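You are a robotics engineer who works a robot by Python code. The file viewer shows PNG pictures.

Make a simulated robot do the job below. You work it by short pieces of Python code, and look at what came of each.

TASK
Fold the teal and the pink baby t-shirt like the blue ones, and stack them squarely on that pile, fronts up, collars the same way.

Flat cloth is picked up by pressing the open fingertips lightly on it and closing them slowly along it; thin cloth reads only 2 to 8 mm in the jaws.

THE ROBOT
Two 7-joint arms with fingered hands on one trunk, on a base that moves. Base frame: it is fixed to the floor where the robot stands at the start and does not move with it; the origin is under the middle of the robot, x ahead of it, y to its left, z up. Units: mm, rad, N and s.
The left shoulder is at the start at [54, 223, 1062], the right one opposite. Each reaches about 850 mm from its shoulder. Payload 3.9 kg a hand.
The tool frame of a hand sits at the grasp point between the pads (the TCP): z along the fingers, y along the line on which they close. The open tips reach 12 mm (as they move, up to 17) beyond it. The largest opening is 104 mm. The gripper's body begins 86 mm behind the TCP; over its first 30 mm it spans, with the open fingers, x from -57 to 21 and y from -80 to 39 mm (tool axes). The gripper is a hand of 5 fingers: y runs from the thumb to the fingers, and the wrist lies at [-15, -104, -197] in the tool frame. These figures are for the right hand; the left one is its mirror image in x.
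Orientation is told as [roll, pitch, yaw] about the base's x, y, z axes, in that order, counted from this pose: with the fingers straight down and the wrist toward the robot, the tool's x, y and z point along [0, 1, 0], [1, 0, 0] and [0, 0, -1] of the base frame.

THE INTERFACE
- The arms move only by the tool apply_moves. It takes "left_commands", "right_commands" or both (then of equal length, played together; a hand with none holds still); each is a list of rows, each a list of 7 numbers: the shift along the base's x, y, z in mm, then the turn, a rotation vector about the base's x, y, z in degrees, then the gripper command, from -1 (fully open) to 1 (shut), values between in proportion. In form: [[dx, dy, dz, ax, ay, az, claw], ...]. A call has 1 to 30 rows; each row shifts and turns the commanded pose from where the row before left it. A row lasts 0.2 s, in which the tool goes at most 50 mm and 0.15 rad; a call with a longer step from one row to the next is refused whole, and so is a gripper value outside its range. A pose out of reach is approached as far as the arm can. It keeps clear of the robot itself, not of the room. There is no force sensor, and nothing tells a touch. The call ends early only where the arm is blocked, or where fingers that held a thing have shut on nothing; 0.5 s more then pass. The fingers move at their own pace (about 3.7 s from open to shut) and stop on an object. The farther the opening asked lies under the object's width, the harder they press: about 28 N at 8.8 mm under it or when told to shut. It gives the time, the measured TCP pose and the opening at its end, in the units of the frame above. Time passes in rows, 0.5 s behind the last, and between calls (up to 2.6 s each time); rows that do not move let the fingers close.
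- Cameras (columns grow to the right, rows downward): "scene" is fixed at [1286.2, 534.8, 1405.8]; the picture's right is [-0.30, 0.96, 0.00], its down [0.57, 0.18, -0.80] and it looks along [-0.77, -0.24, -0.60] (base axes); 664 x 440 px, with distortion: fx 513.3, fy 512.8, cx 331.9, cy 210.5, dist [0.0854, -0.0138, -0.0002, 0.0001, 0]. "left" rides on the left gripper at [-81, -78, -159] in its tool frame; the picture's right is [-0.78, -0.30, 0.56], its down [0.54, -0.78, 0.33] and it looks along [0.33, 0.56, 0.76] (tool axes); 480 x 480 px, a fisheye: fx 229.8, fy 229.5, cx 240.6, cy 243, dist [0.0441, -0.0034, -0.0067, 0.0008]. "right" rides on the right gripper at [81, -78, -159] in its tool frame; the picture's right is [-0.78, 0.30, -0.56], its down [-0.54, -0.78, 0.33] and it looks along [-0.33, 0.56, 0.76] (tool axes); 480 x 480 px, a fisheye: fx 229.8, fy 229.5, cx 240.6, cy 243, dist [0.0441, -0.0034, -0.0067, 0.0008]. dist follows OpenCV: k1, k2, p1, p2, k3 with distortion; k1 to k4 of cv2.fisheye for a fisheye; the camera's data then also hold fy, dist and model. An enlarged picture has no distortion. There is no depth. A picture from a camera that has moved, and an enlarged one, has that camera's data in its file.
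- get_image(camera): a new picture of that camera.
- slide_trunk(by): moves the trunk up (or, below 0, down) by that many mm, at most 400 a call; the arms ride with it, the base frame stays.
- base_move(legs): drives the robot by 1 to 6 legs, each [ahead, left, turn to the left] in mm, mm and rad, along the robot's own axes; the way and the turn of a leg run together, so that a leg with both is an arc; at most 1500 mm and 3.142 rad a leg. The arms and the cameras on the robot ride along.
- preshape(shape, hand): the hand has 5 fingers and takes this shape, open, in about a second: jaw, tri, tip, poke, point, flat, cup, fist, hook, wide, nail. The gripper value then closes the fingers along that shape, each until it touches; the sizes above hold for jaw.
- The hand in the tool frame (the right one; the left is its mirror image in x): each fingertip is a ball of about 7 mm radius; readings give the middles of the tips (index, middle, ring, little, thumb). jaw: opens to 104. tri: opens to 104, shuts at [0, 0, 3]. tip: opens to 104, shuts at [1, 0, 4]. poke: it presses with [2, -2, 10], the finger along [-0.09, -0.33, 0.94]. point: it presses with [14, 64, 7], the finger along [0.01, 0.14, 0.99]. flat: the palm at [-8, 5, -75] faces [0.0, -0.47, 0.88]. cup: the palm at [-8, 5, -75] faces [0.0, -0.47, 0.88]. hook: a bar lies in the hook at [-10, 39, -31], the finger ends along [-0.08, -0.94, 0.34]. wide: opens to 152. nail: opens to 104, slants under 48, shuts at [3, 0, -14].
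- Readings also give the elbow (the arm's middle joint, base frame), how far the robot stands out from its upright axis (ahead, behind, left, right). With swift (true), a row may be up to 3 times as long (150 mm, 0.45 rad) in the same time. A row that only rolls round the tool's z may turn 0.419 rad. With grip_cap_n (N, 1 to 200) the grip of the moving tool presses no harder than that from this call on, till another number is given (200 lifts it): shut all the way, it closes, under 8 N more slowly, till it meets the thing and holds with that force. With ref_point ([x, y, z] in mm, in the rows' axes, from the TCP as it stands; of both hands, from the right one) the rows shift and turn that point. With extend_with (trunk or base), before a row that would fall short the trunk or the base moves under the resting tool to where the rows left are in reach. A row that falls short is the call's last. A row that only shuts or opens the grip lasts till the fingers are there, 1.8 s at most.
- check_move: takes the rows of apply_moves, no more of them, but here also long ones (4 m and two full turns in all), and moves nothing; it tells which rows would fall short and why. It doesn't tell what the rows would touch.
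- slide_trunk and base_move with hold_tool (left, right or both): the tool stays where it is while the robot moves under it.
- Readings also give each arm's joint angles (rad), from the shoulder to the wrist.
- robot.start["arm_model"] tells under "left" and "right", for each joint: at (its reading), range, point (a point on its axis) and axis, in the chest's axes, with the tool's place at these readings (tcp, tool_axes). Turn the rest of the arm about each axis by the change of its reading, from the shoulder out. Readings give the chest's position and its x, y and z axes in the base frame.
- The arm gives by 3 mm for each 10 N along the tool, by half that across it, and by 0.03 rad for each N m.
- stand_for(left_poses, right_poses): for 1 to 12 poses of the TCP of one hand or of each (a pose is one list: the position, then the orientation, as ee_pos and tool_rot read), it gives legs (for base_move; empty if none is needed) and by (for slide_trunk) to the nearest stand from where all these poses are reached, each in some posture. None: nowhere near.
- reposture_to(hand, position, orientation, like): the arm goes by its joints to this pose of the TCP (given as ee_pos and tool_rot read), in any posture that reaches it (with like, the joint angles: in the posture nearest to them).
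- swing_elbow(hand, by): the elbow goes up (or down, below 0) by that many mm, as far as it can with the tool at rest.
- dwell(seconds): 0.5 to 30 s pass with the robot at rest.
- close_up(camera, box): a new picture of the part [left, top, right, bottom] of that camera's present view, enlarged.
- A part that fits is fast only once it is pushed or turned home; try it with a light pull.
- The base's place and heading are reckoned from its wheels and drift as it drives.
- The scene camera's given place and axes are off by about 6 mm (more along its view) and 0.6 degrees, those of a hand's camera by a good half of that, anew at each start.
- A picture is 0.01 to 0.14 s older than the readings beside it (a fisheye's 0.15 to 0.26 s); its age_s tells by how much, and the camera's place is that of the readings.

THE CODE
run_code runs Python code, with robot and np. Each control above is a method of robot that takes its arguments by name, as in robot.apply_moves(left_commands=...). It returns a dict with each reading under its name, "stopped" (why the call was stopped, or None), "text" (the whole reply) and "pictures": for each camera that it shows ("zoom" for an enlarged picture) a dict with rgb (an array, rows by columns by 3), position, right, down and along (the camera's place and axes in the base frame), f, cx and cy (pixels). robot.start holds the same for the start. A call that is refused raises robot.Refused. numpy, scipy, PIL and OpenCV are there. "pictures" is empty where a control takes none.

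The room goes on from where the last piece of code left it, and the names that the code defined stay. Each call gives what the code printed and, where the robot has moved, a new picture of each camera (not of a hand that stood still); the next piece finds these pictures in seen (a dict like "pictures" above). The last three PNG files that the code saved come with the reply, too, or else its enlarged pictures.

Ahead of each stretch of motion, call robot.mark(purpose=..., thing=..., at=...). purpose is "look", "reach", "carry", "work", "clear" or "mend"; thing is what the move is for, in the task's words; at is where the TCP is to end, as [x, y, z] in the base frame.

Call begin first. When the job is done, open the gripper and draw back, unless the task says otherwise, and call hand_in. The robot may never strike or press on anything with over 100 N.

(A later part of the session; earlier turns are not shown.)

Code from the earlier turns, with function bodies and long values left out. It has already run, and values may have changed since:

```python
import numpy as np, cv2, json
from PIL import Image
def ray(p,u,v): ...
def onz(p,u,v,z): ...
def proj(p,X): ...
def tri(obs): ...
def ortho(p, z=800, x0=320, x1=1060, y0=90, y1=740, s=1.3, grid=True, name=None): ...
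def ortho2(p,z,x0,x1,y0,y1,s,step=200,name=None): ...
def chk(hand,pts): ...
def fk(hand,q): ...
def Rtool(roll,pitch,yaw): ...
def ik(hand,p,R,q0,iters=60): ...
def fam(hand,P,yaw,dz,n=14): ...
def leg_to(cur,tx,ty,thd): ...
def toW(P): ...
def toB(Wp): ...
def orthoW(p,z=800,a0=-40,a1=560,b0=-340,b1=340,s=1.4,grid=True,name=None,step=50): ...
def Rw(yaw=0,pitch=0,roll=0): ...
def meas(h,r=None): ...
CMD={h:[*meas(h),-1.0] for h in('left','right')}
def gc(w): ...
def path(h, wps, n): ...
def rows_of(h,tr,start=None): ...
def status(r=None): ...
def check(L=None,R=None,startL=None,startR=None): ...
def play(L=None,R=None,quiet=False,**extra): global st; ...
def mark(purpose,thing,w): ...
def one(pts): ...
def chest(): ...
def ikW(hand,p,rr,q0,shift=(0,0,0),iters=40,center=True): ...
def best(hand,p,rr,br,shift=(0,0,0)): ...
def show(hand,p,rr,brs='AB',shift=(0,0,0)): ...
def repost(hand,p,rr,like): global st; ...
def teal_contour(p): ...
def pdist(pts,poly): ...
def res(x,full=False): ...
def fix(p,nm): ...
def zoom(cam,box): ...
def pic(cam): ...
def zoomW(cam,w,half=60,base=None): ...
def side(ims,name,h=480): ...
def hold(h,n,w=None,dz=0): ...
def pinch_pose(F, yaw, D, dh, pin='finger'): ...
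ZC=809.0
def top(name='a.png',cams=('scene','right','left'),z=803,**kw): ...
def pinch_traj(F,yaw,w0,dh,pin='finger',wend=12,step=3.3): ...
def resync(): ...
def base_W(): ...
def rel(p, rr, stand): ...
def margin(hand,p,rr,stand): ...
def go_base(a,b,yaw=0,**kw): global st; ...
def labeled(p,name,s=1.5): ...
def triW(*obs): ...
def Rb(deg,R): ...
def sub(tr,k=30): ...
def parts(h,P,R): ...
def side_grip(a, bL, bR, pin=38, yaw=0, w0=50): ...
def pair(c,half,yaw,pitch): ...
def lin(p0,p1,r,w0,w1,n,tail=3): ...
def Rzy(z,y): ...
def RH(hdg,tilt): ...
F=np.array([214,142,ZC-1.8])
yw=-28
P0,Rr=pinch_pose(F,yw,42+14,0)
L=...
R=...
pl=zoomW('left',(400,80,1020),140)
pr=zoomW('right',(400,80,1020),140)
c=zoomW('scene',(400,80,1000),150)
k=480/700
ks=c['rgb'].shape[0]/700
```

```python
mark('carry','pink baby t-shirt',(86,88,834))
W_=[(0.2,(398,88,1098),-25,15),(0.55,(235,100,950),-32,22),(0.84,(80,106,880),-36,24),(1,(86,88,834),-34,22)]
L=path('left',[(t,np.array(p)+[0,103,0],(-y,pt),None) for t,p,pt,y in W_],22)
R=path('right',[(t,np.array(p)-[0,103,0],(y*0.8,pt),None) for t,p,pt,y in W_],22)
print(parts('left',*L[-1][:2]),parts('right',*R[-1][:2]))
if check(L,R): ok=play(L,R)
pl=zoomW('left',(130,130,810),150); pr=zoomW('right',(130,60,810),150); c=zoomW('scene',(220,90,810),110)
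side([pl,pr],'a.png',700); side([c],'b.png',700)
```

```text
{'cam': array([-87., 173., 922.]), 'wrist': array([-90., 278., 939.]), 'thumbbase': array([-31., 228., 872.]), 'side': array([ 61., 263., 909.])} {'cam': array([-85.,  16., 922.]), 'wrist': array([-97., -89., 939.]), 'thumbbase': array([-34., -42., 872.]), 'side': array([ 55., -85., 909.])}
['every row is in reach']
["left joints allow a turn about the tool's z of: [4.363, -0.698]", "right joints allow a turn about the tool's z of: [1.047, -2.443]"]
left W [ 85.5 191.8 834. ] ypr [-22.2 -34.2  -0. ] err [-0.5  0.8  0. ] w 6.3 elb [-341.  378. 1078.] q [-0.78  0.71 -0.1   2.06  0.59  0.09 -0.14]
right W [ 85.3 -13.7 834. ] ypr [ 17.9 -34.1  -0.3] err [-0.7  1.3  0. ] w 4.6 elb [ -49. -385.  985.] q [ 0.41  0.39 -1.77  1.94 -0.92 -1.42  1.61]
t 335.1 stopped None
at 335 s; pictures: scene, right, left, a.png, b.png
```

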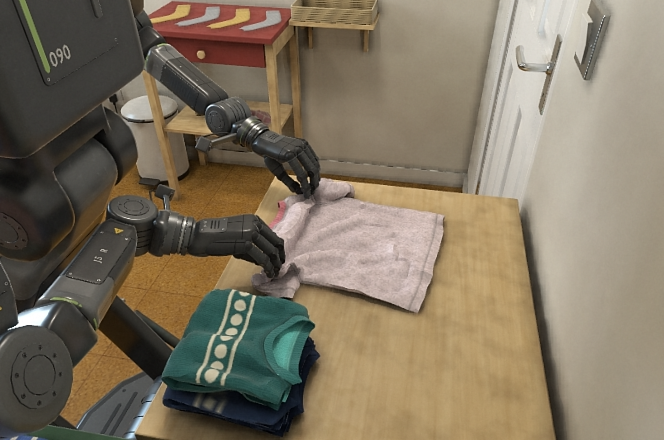

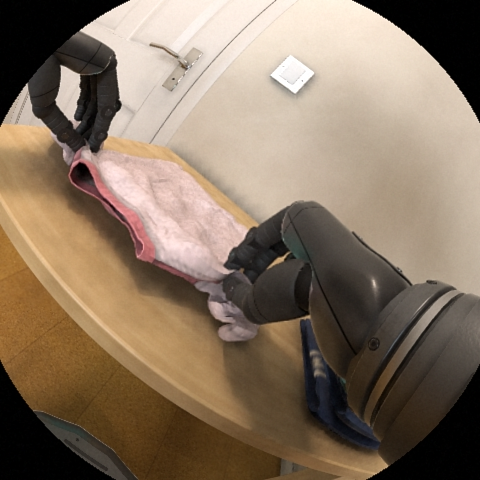

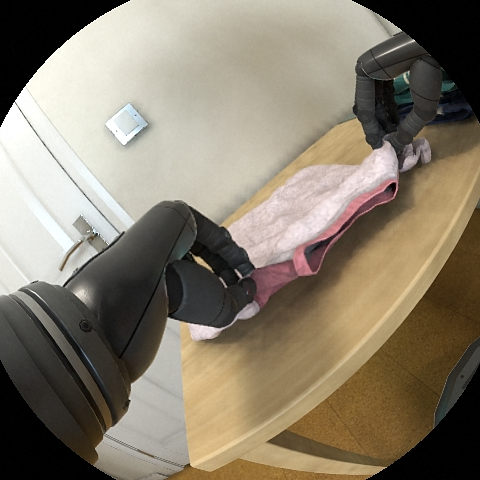

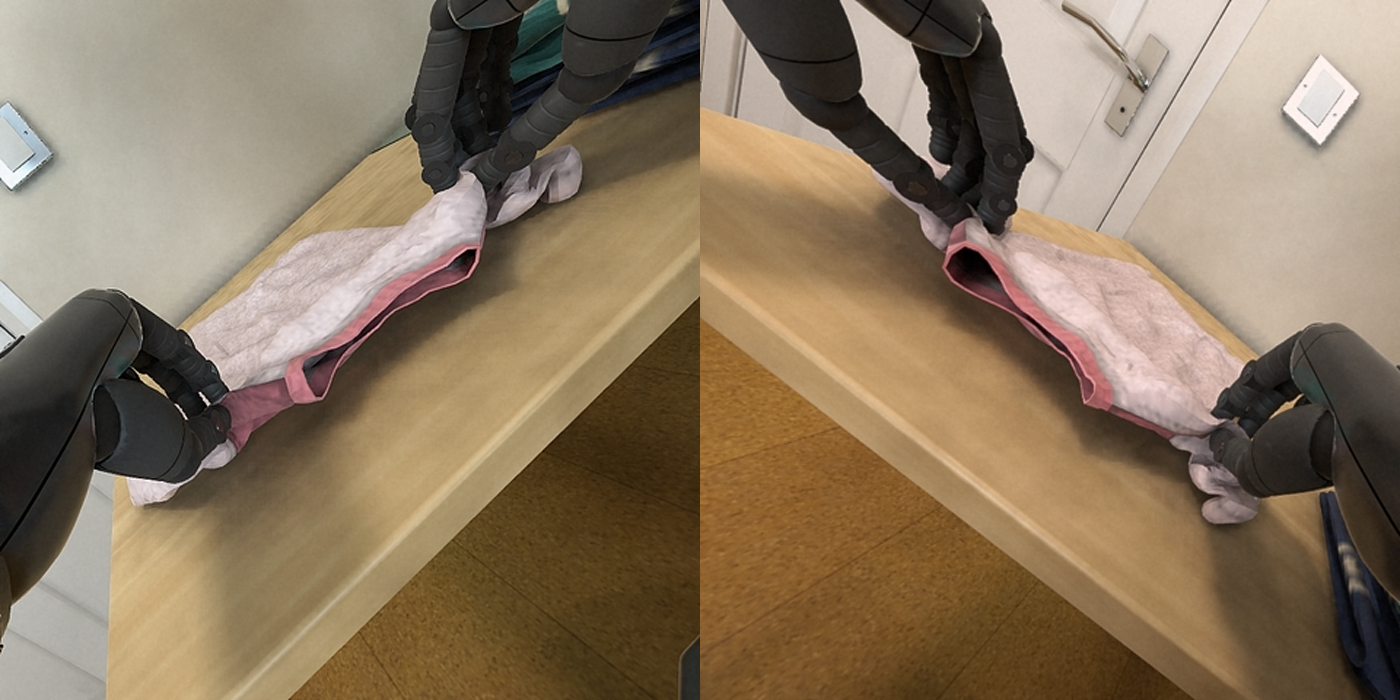

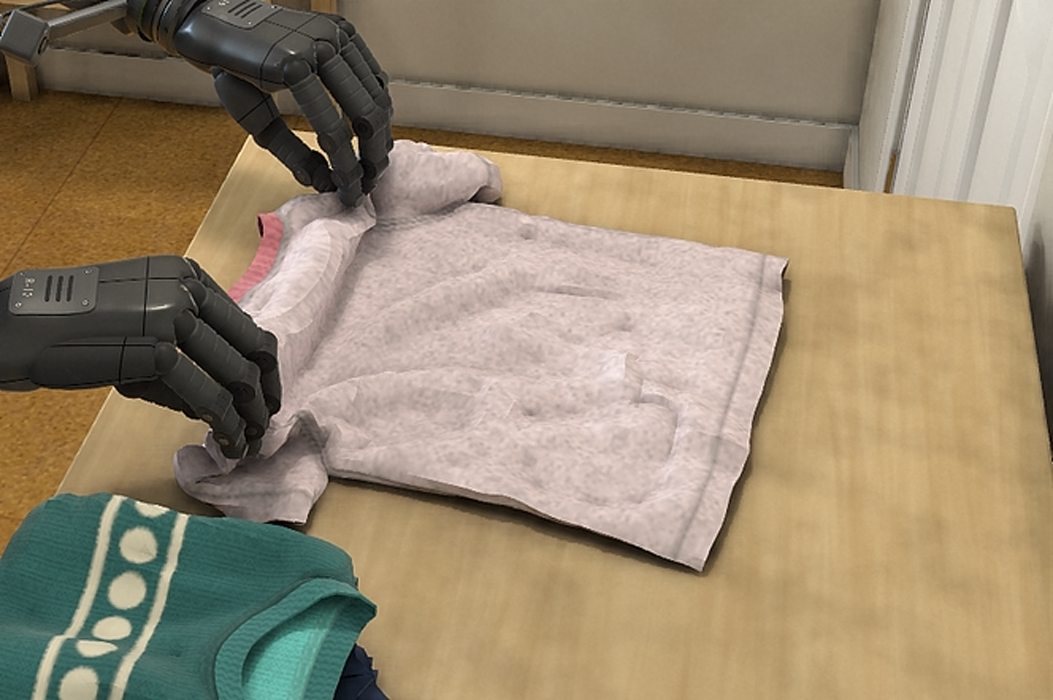

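```python
Image.fromarray(orthoW(c,805,0,430,-140,330,2,step=20)).save('t.png'); print(1)
```

```text
1
at 335 s; pictures: t.png
```

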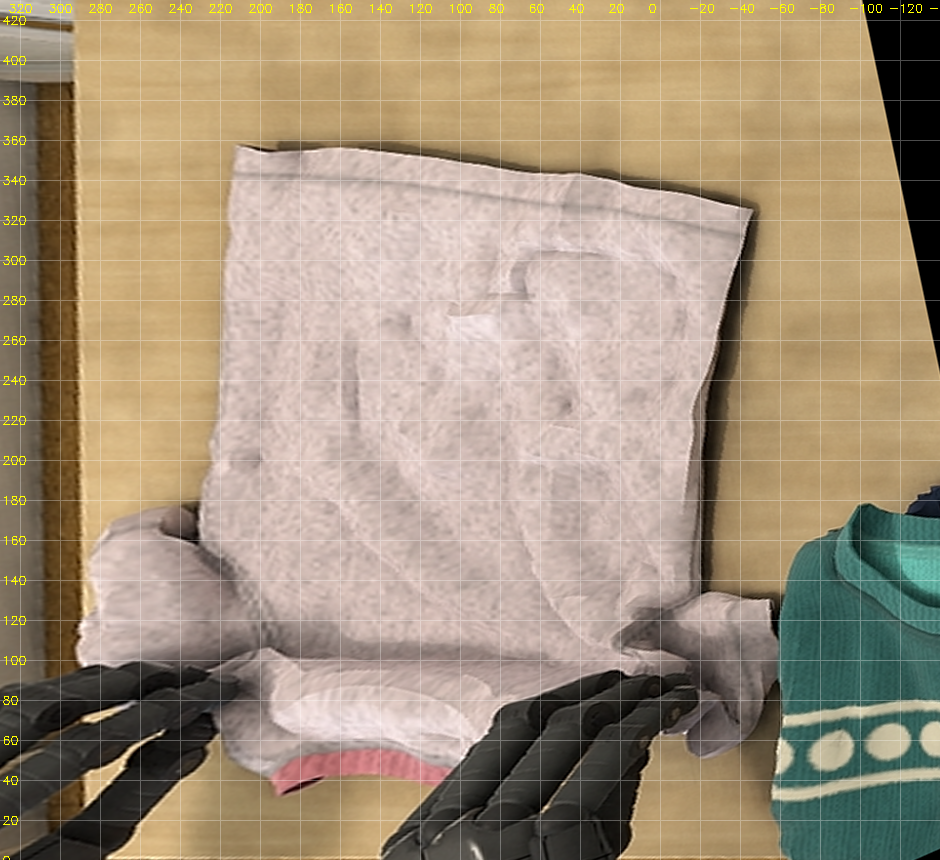

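```python
mark('clear','pink baby t-shirt',(110,95,930))
L=path('left',[(0.2,(79,193,824),(-22,-26),None),(0.42,(76,194,825),(-22,-24),28),(0.62,(66,198,860),(-25,-20),36),(1,(110,170,935),(-45,-12),42)],13)
R=path('right',[(0.2,(79,-15,824),(18,-26),None),(0.42,(76,-16,825),(18,-24),28),(0.62,(66,-18,860),(18,-20),36),(1,(150,-50,950),(20,-12),42)],13)
if check(L,R): ok=play(L,R,quiet=True)
mark('reach','pink baby t-shirt',(90,290,935))
go_base(-207,74); status()
pl=zoomW('left',(130,130,810),190); pr=zoomW('right',(130,60,810),190); c=zoomW('scene',(200,90,810),110)
side([pl,pr],'a.png',700); side([c],'b.png',700)
top('t.png',a0=0,a1=400,b0=-130,b1=320,s=1.4,z=805,step=20)
```

```text
['every row is in reach']
["left joints allow a turn about the tool's z of: [4.363, -0.524]", "right joints allow a turn about the tool's z of: [1.047, -4.887]"]
['clock: 341.1', 'trunk travel left (down, up): [-385.0, 7.0]', 'robot x, y, heading: [658.5, -51.1, 1.664]', 'stands out: [390.0, 310.0, 610.0, 420.0]', 'chest position: [660.9, -80.4, 1270.2]', 'chest axes: [[-0.0965, 0.9953, -0.0002], [-0.9953, -0.0965, -0.0011], [-0.0011, 0.0001, 1.0]]'] None
base [-208.3   74.2   -0.4]
left W [ 90.8 293.1 935.6] ypr [-46.1 -11.9  -0.1] err [0. 0. 0.] w 40.5 elb [-224.  601. 1153.] q [-0.4   1.2  -0.11  2.35  1.01 -0.61 -0.07]
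right W [126.9  74.4 950.1] ypr [ 19.1 -11.9  -0.1] err [0. 0. 0.] w 40.7 elb [   0. -281. 1045.] q [ 0.71  0.47 -1.37  2.3   0.02 -1.57  1.17]
t 341.1 stopped None
at 341 s; pictures: scene, right, left, a.png, b.png, t.png
```

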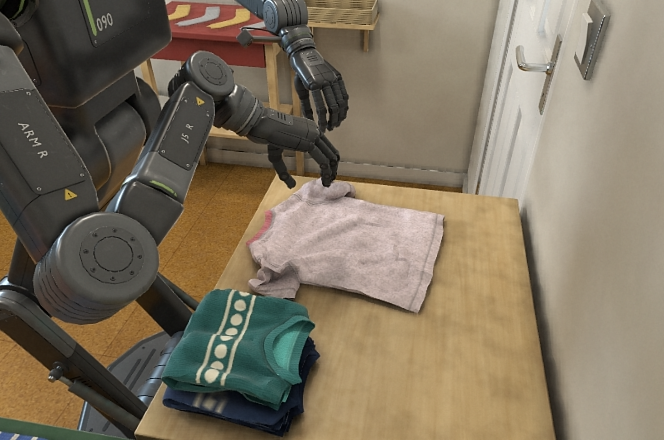

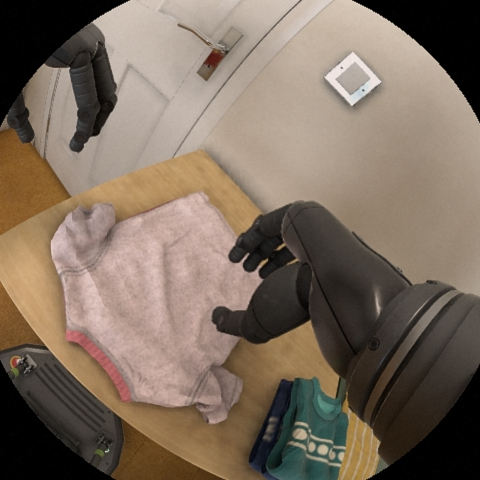

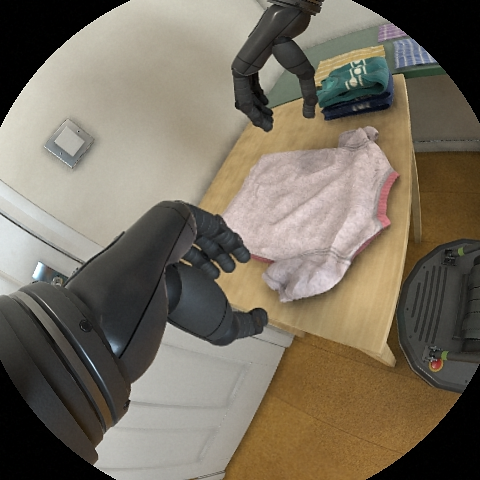

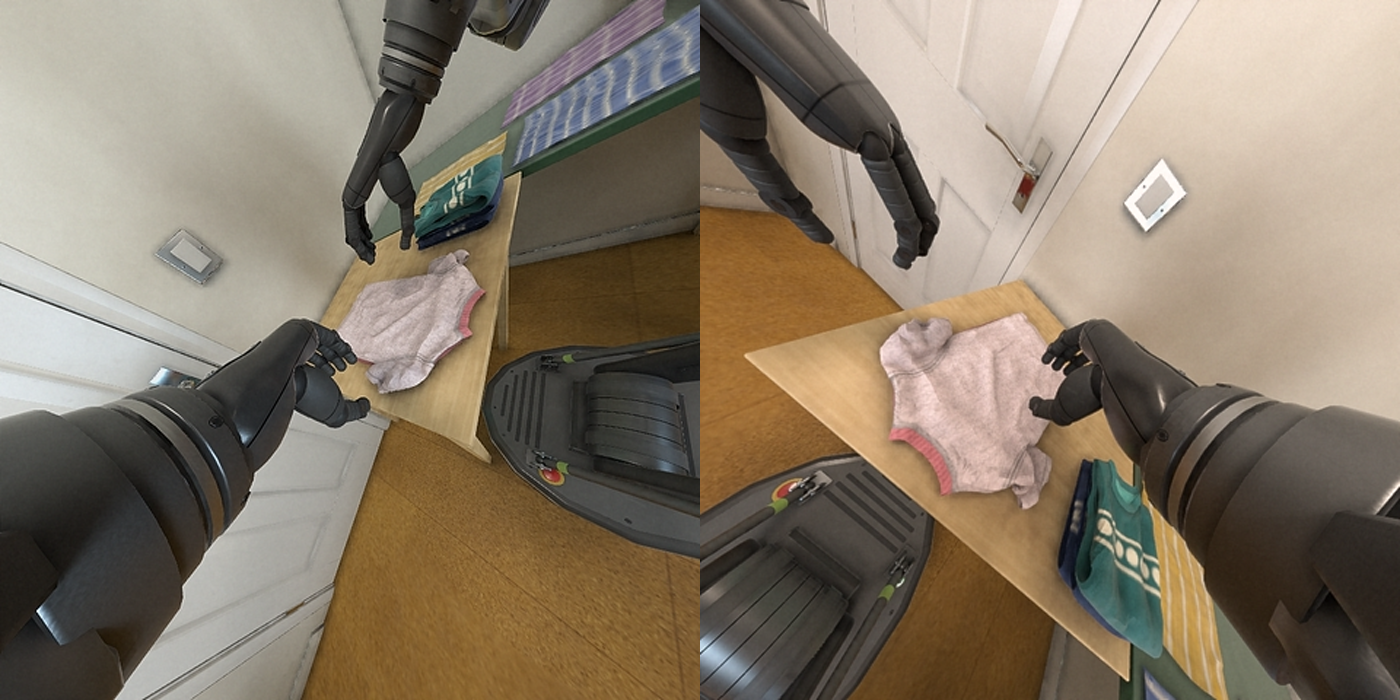

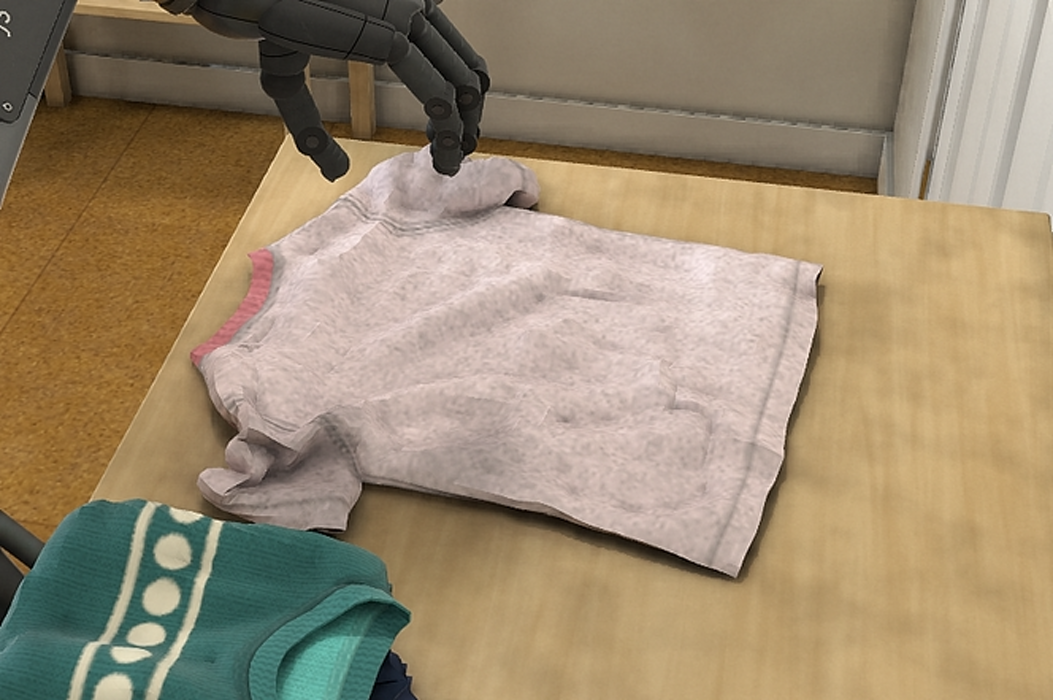

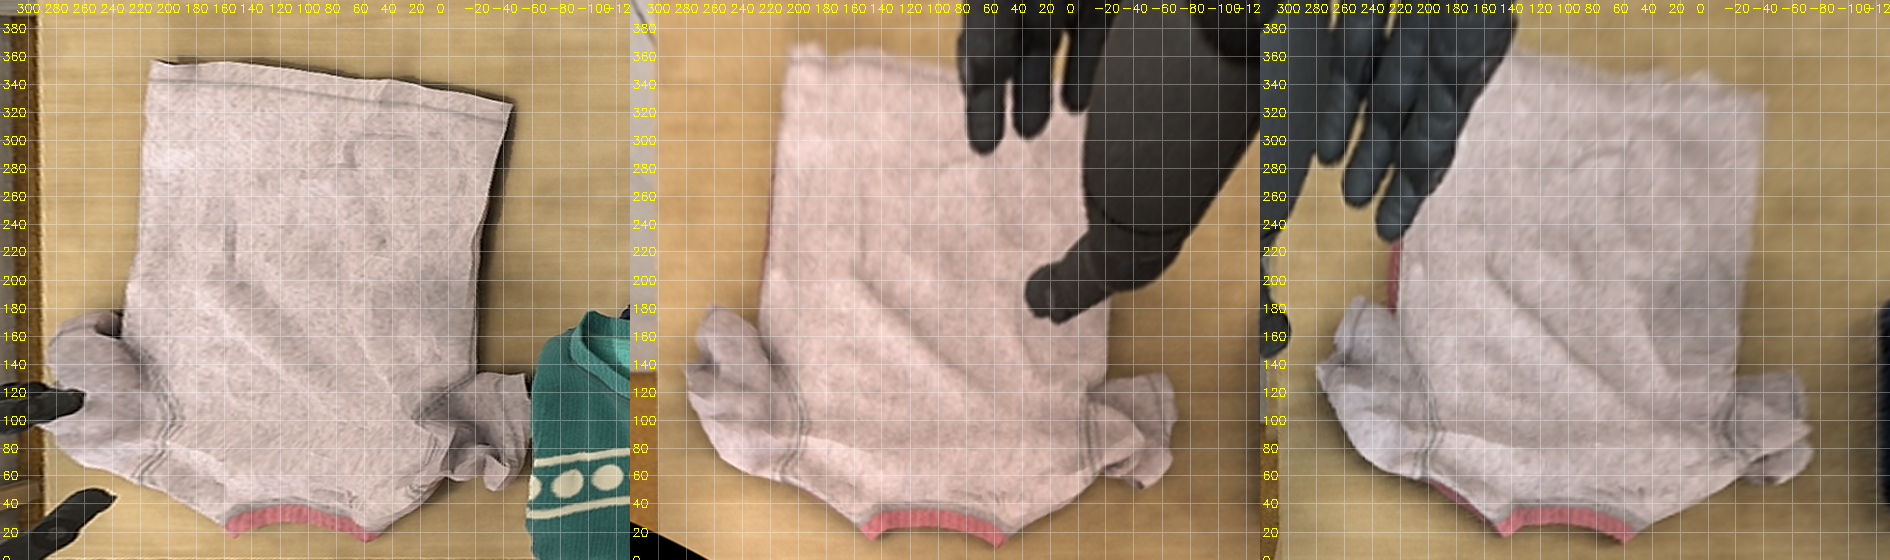

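```python
Ll=zoomW('left',(120,245,812),48); Lr=zoomW('right',(120,245,812),42); Ls=zoomW('scene',(120,245,812),26)
side([Ll,Lr,Ls],'a.png',560)
Rl=zoomW('left',(90,-35,812),30); Rr_=zoomW('right',(90,-35,812),40); Rs=zoomW('scene',(90,-35,812),28)
side([Rl,Rr_,Rs],'b.png',560)
ims=[orthoW(p,808,0,220,120,310,2.8,step=20) for p in (Ll,Lr,Ls)]
Image.fromarray(np.hstack(ims)).save('t.png')
```

```text
at 341 s; pictures: a.png, b.png, t.png
```

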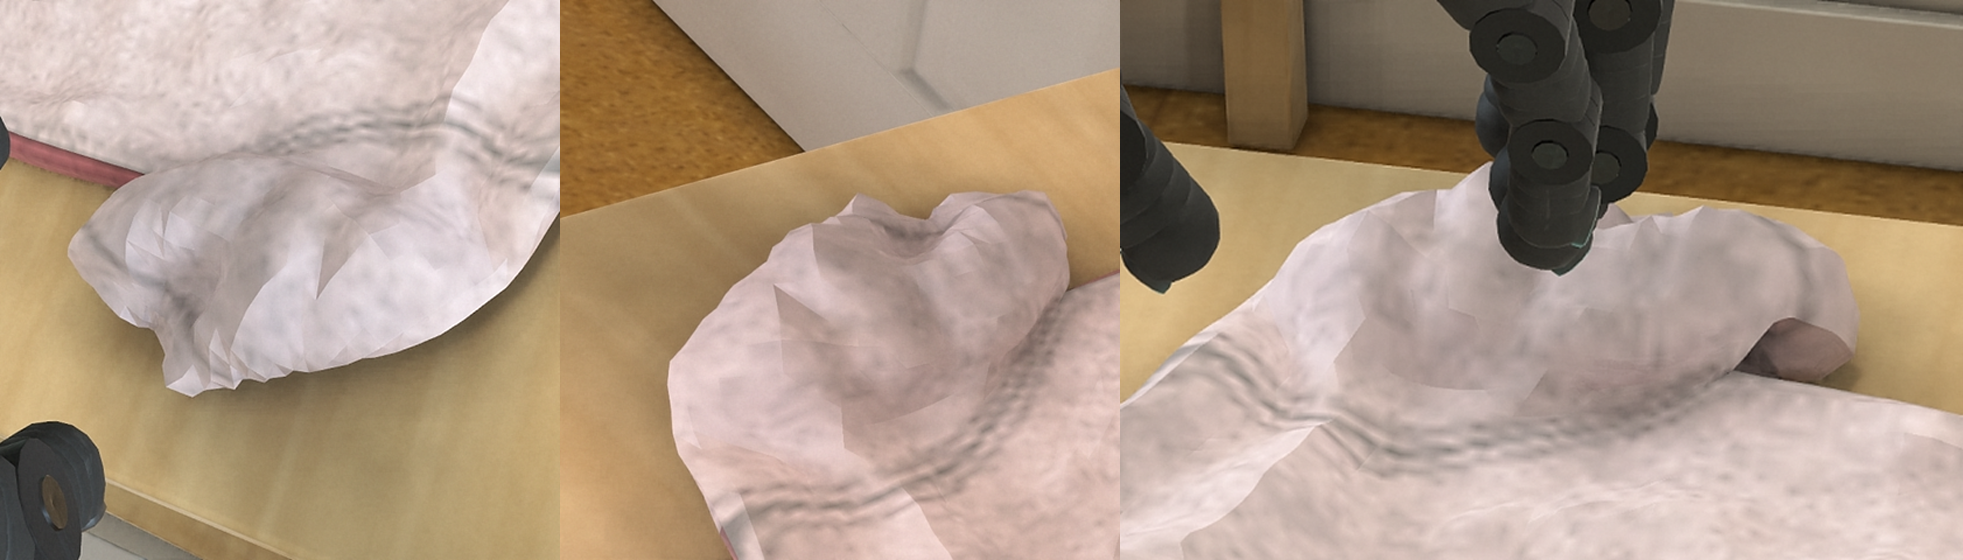

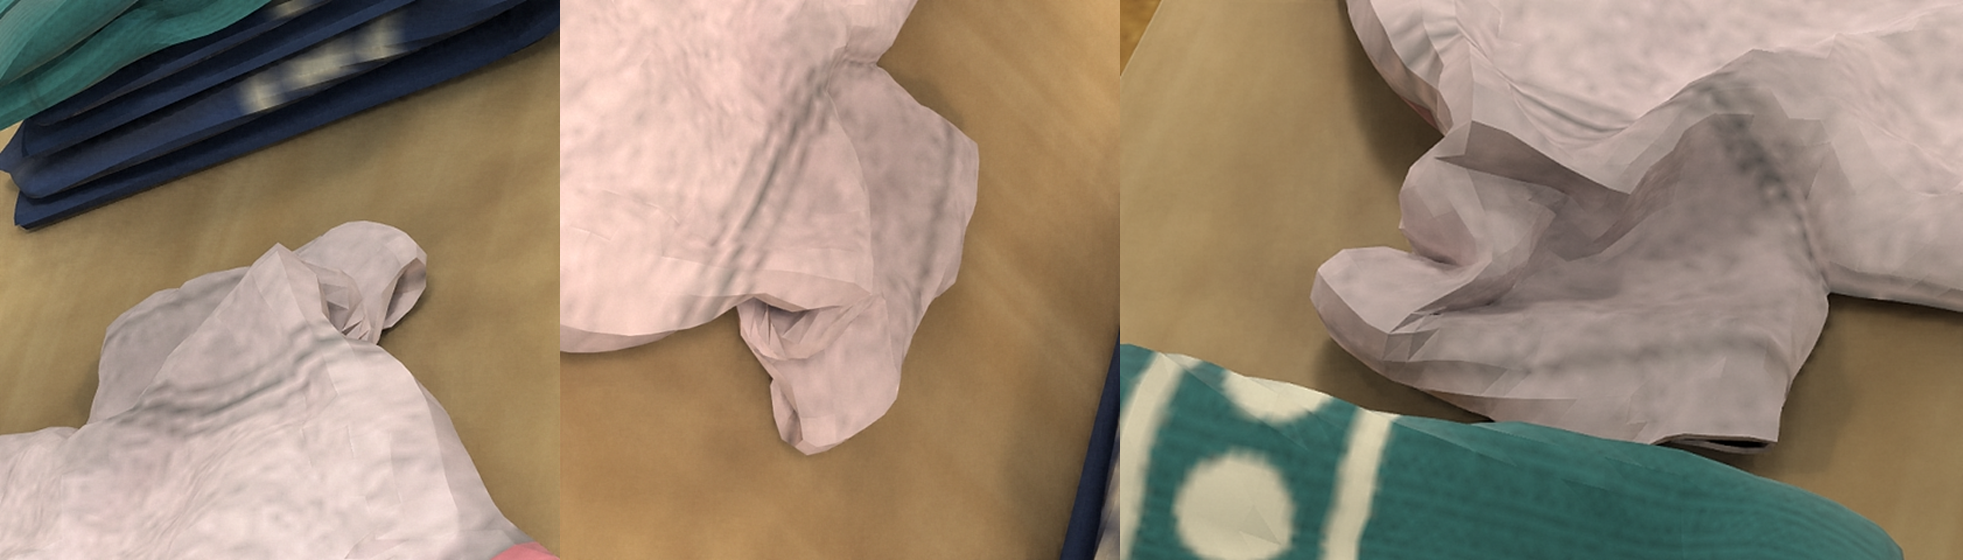

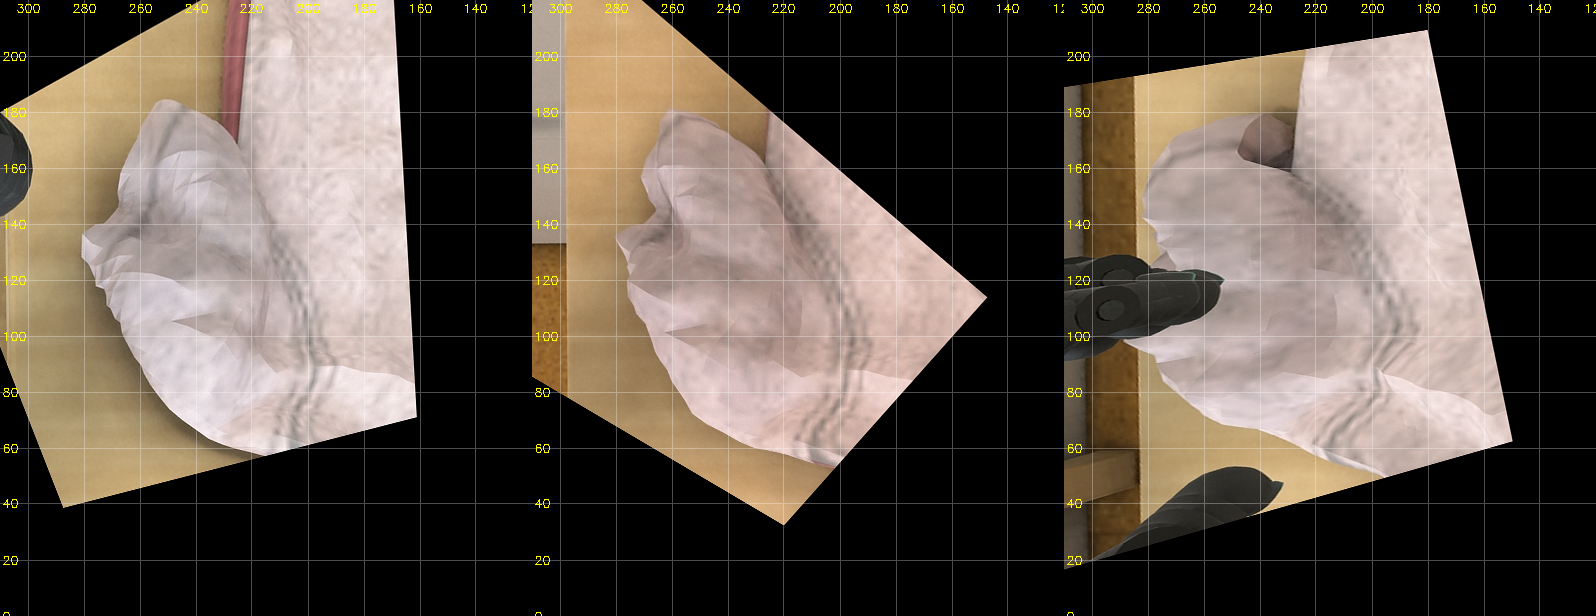

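```python
import linecache
keys=sorted([k for k in linecache.cache if str(k).startswith('code')],key=lambda s:int(s[4:]))
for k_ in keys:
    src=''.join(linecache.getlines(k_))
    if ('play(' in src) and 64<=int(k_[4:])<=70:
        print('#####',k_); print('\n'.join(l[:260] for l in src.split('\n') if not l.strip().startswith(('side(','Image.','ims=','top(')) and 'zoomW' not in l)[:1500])
k=480/560
for n,(u1,v1),(u2,v2) in [('Lcufftop',(192,396),(857,195)),('Lcuffbot',(70,250),(1040,193)),('Lridge',(318,297),(775,286))]:
    print(n,triW((Ll,u1*k,v1*k),(Lr,(u2-560)*k,v2*k)))
ks=Rs['rgb'].shape[0]/560
print('Rtip',triW((Rl,425*k,265*k),(Rr_,(805-560)*k,453*k)),triW((Rr_,(805-560)*k,453*k),(Rs,(1315-1120)*ks,285*ks)))
print('Rcuffbot',triW((Rr_,(977-560)*k,145*k),(Rs,(1776-1120)*ks,440*ks)))
print('Rarmpit',triW((Rr_,(877-560)*k,62*k),(Rs,(1828-1120)*ks,292*ks)))
print('Rpeak',triW((Rl,278*k,244*k),(Rr_,(872-560)*k,295*k)))
ims=[orthoW(p,806,20,170,-110,30,3.6,step=20) for p in (Rl,Rr_,Rs)]
Image.fromarray(np.hstack(ims)).save('t.png')
```

```text
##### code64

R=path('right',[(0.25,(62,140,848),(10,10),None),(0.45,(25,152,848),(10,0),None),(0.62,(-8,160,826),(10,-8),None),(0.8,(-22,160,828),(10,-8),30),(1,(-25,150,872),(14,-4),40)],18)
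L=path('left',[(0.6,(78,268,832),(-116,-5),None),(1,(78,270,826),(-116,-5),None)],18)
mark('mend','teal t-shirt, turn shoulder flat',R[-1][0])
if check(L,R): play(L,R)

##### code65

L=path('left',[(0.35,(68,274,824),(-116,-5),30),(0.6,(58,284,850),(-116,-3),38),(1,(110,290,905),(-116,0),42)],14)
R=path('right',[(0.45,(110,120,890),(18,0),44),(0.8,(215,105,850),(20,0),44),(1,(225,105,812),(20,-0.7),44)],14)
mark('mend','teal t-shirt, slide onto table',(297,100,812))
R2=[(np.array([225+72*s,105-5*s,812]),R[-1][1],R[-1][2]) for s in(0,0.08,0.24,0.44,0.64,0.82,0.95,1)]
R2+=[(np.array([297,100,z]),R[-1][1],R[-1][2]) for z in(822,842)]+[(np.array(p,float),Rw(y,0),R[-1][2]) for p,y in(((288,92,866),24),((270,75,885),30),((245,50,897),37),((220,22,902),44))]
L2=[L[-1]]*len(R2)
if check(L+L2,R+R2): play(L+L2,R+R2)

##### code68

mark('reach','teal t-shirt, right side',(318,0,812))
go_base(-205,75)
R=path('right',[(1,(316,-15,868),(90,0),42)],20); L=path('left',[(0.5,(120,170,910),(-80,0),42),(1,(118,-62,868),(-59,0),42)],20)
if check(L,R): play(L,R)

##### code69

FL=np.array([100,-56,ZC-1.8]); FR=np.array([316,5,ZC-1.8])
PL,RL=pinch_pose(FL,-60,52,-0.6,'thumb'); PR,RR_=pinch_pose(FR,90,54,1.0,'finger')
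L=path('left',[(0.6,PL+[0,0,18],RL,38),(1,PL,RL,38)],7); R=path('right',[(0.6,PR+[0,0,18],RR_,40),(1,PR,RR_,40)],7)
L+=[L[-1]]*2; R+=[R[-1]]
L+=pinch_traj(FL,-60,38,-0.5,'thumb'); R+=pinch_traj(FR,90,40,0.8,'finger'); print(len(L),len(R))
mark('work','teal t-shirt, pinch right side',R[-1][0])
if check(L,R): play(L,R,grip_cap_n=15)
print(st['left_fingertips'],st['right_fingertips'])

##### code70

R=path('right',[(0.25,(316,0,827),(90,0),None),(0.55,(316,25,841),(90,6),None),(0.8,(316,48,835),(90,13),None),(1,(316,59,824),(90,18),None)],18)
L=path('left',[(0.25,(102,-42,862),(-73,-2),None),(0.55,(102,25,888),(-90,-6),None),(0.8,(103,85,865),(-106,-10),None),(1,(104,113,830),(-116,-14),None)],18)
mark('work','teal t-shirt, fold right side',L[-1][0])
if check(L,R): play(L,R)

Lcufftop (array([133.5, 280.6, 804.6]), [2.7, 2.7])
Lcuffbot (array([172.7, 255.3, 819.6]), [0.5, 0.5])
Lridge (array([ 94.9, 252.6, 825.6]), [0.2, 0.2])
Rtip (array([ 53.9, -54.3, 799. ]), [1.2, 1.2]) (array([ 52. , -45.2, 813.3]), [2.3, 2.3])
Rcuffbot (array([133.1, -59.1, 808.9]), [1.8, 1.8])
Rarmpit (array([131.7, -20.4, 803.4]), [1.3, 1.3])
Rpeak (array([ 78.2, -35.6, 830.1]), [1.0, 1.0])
at 341 s; pictures: t.png
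```

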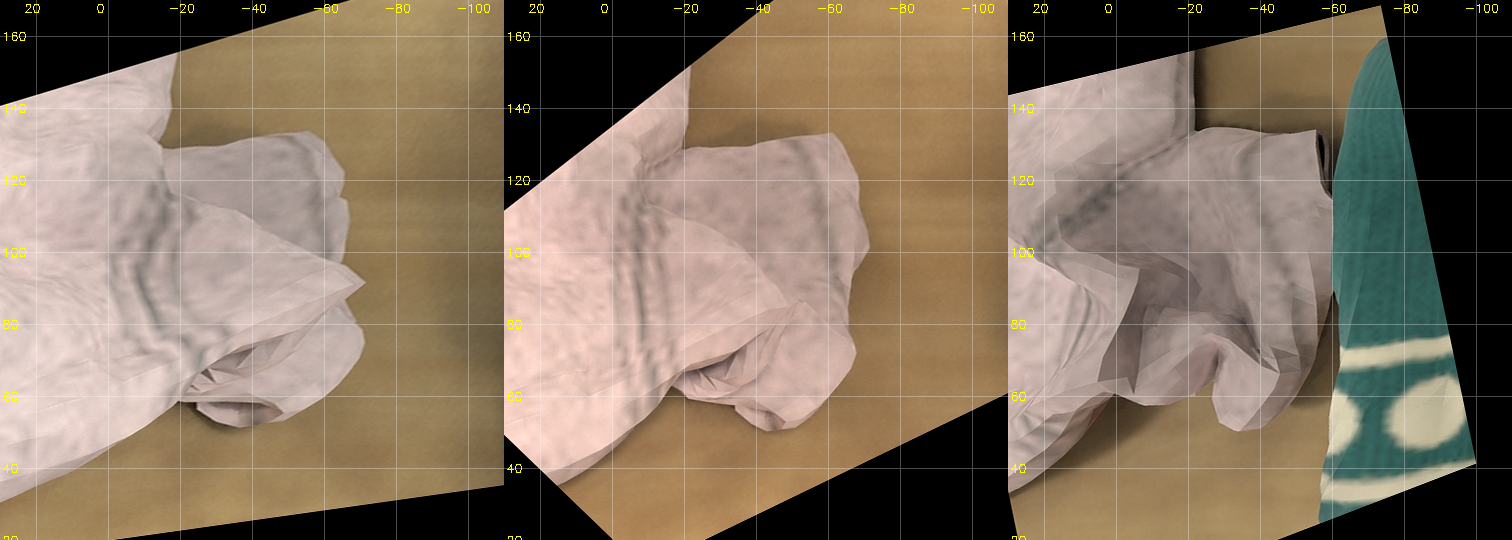

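```python
FR=np.array([128,248,ZC-1.5]); FL=np.array([328,179,ZC-1.8])
PR,RR_=pinch_pose(FR,65,49,-0.3,'thumb'); PL,RL=pinch_pose(FL,-93,54,1.0,'finger')
mark('reach','pink baby t-shirt, left side',PR)
L=path('left',[(0.5,(262,262,915),(-80,-4),40),(0.8,PL+[-4,6,70],RL,40),(1,PL+[0,0,40],RL,40)],13)
R=path('right',[(0.35,(128,120,935),(38,-8),38),(0.75,PR+[-4,-25,85],RR_,35),(1,PR+[0,0,48],RR_,35)],13)
print(parts('left',PL,RL),parts('right',PR,RR_))
if check(L,R): play(L,R)
pl=zoomW('left',(335,195,805),70); pr=zoomW('right',(140,260,810),70)
ims=[orthoW(pl,805,270,390,140,260,4,step=10),orthoW(pr,810,80,200,200,320,4,step=10)]
Image.fromarray(np.hstack(ims)).save('t.png')
```

```text
{'cam': array([253., 293., 967.]), 'wrist': array([ 350.,  315., 1004.]), 'thumbbase': array([324., 290., 908.]), 'side': array([386., 206., 900.])} {'cam': array([ 31., 233., 969.]), 'wrist': array([ 107.,  168., 1007.]), 'thumbbase': array([ 95., 201., 910.]), 'side': array([190., 245., 901.])}
['every row is in reach']
["left joints allow a turn about the tool's z of: [0.349, -1.745]", "right joints allow a turn about the tool's z of: [1.047, -1.396]"]
left W [328.8 207.  850.3] ypr [-93.1  -1.8   0. ] err [-0.6  0.9 -0.1] w 39.5 elb [  57.  391. 1086.] q [ 0.89  0.34 -0.79  0.86  1.45 -1.35 -1.43]
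right W [137.8 270.5 859.6] ypr [65.  -0.3 -0.1] err [-0.5  0.3  0.5] w 35.0 elb [  63. -133. 1074.] q [ 0.92  0.   -1.53  1.5   0.66 -0.95  0.44]
t 344.9 stopped None
at 345 s; pictures: scene, right, left, t.png
```

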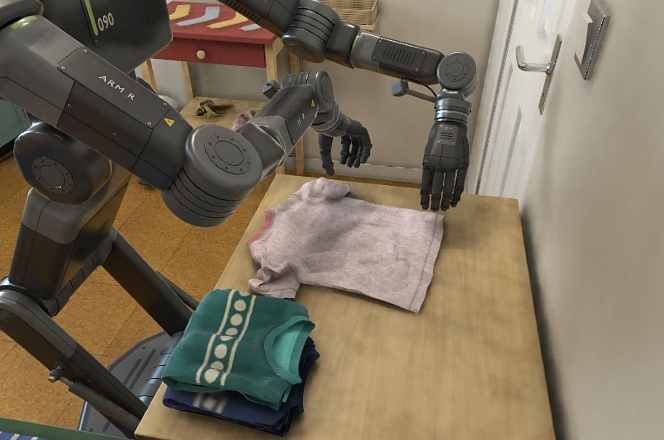

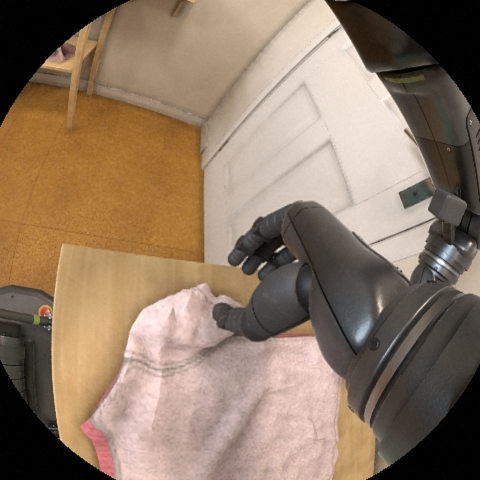

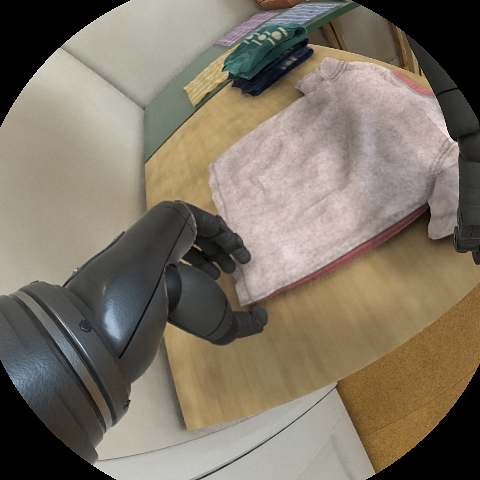

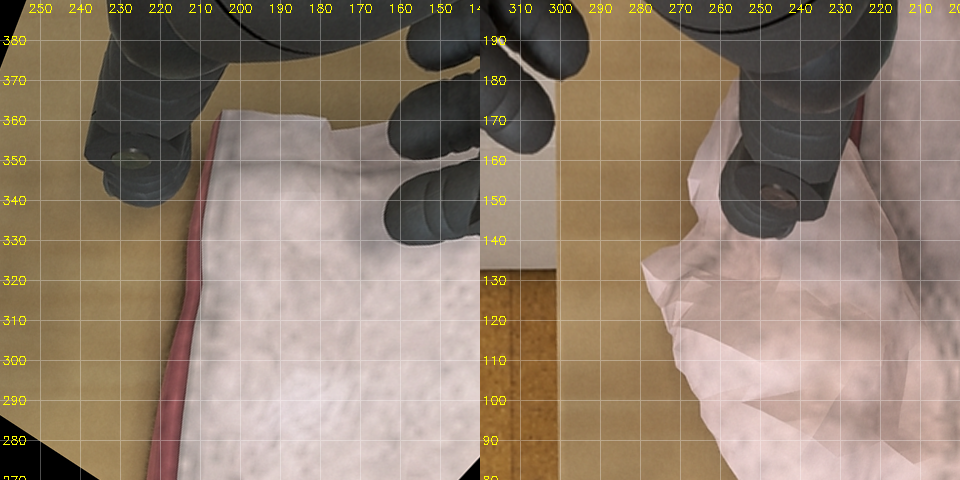

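```python
FR=np.array([125,245,ZC-1.5]); FL=np.array([328,180,ZC-1.8])
PR,RR_=pinch_pose(FR,65,51,-0.3,'thumb'); PL,RL=pinch_pose(FL,-94,54,1.0,'finger')
L=path('left',[(0.55,PL+[0,0,16],RL,40),(1,PL,RL,40)],5); R=path('right',[(0.55,PR+[0,0,18],RR_,37),(1,PR,RR_,37)],5)
L+=[L[-1]]; R+=[R[-1]]*2
R+=pinch_traj(FR,65,37,-0.5,'thumb'); L+=pinch_traj(FL,-94,40,0.8,'finger'); print(len(L),len(R))
mark('work','pink baby t-shirt, pinch left side',R[-1][0])
if check(L,R): play(L,R,grip_cap_n=16)
pl=zoomW('left',CMD['left'][0],60); pr=zoomW('right',CMD['right'][0],60); c=zoomW('scene',(230,210,815),60)
side([pl,pr,c],'a.png',540)
```

```text
17 17
['every row is in reach']
["left joints allow a turn about the tool's z of: [0.175, -1.92]", "right joints allow a turn about the tool's z of: [1.047, -1.396]"]
left W [328.8 191.2 812. ] ypr [-93.9  -3.2   0.2] err [0.  1.  1.5] w 8.4 elb [  62.  362. 1079.] q [ 0.89  0.25 -0.78  0.68  1.45 -1.3  -1.57]
right W [126.6 249.1 812.3] ypr [65.  -0.3 -0.2] err [-0.5 -0.4  1.3] w 10.1 elb [  49. -150. 1054.] q [ 0.85  0.06 -1.58  1.49  0.58 -0.86  0.45]
t 348.9 stopped None
at 349 s; pictures: scene, right, left, a.png
```

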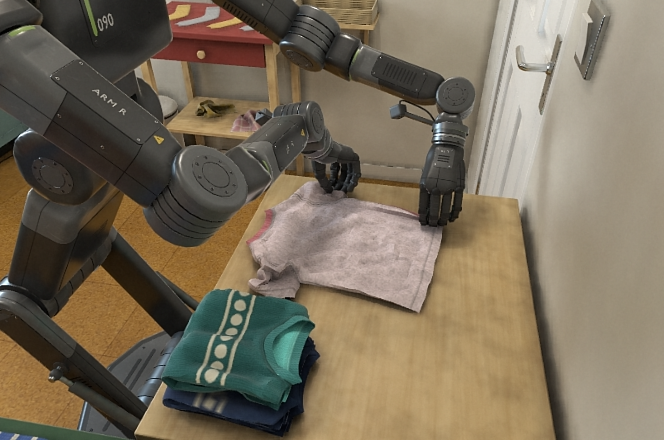

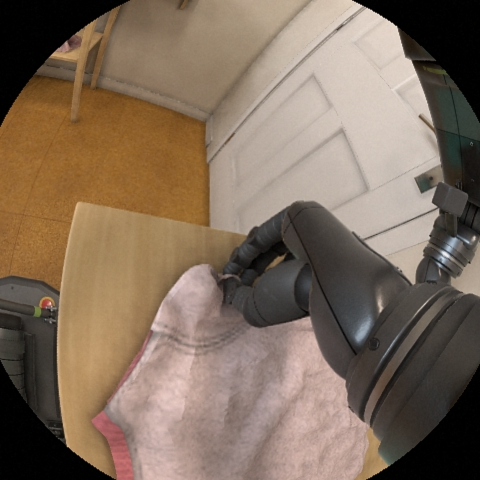

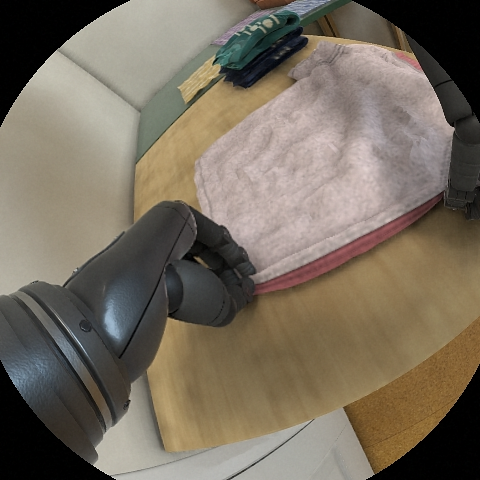

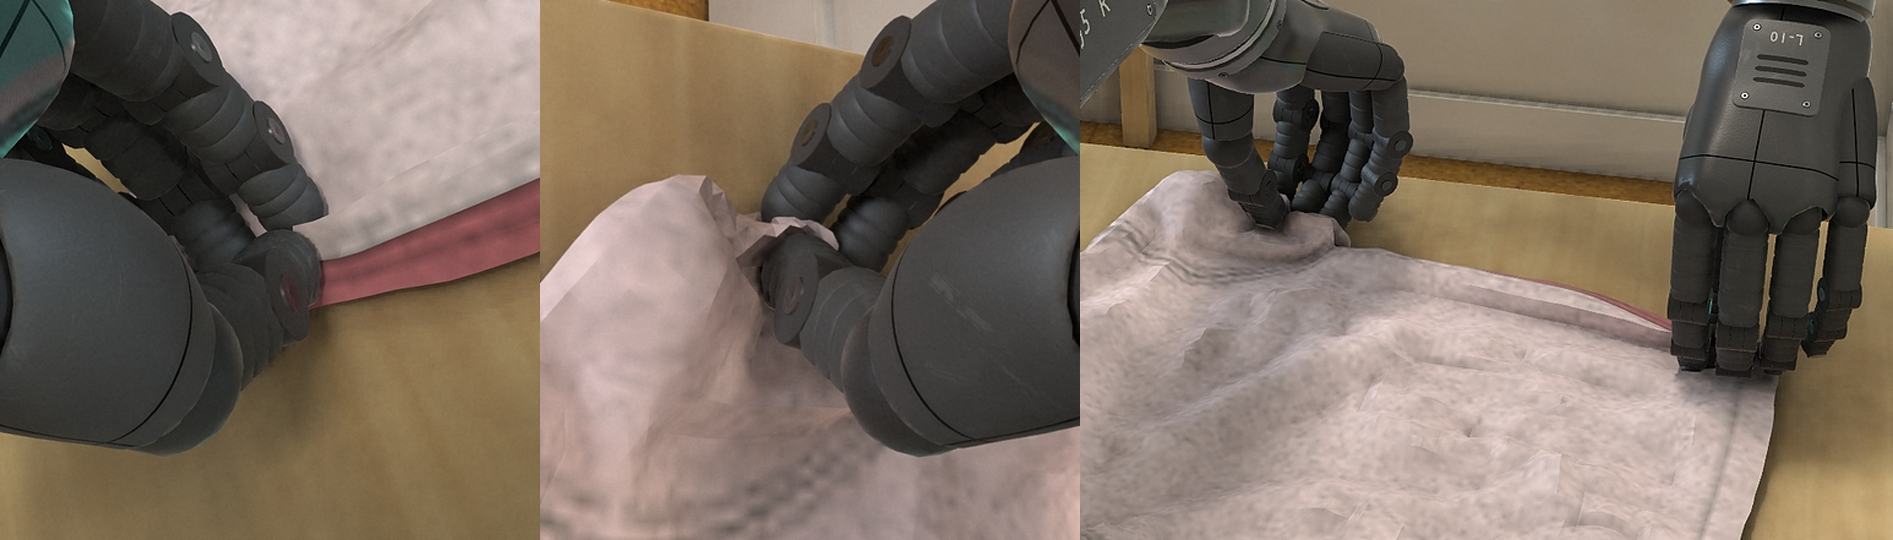

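```python
L=path('left',[(0.25,(328,186,827),(-94,0),None),(0.55,(327,160,842),(-93,6),None),(0.8,(325,135,835),(-93,13),None),(1,(324,123,824),(-93,18),None)],18)
R=path('right',[(0.25,(128,240,860),(75,-2),None),(0.55,(124,175,886),(88,-6),None),(0.8,(120,117,866),(101,-10),None),(1,(118,90,836),(109,-14),None)],18)
mark('work','pink baby t-shirt, fold left side',R[-1][0])
if check(L,R): play(L,R)
c=zoomW('scene',(200,100,810),90); side([c],'a.png',700)
top('t.png',a0=0,a1=400,b0=-90,b1=260,s=1.7,z=808,step=20)
```

```text
['every row is in reach']
["left joints allow a turn about the tool's z of: [0.175, -1.92]", "right joints allow a turn about the tool's z of: [0.349, -2.443]"]
left W [324.  123.4 823.5] ypr [-92.8  18.1   0.1] err [ 0.   0.4 -0.5] w 6.5 elb [  79.  310. 1093.] q [ 0.97  0.1  -1.01  0.8   1.11 -1.3  -1.11]
right W [117.   90.1 836.4] ypr [109.  -14.    0.2] err [-1.   0.1  0.4] w 2.3 elb [  34. -297. 1091.] q [ 0.91  0.52 -1.51  1.58  1.85 -0.81 -1.25]
t 354.1 stopped None
at 354 s; pictures: scene, right, left, a.png, t.png
```

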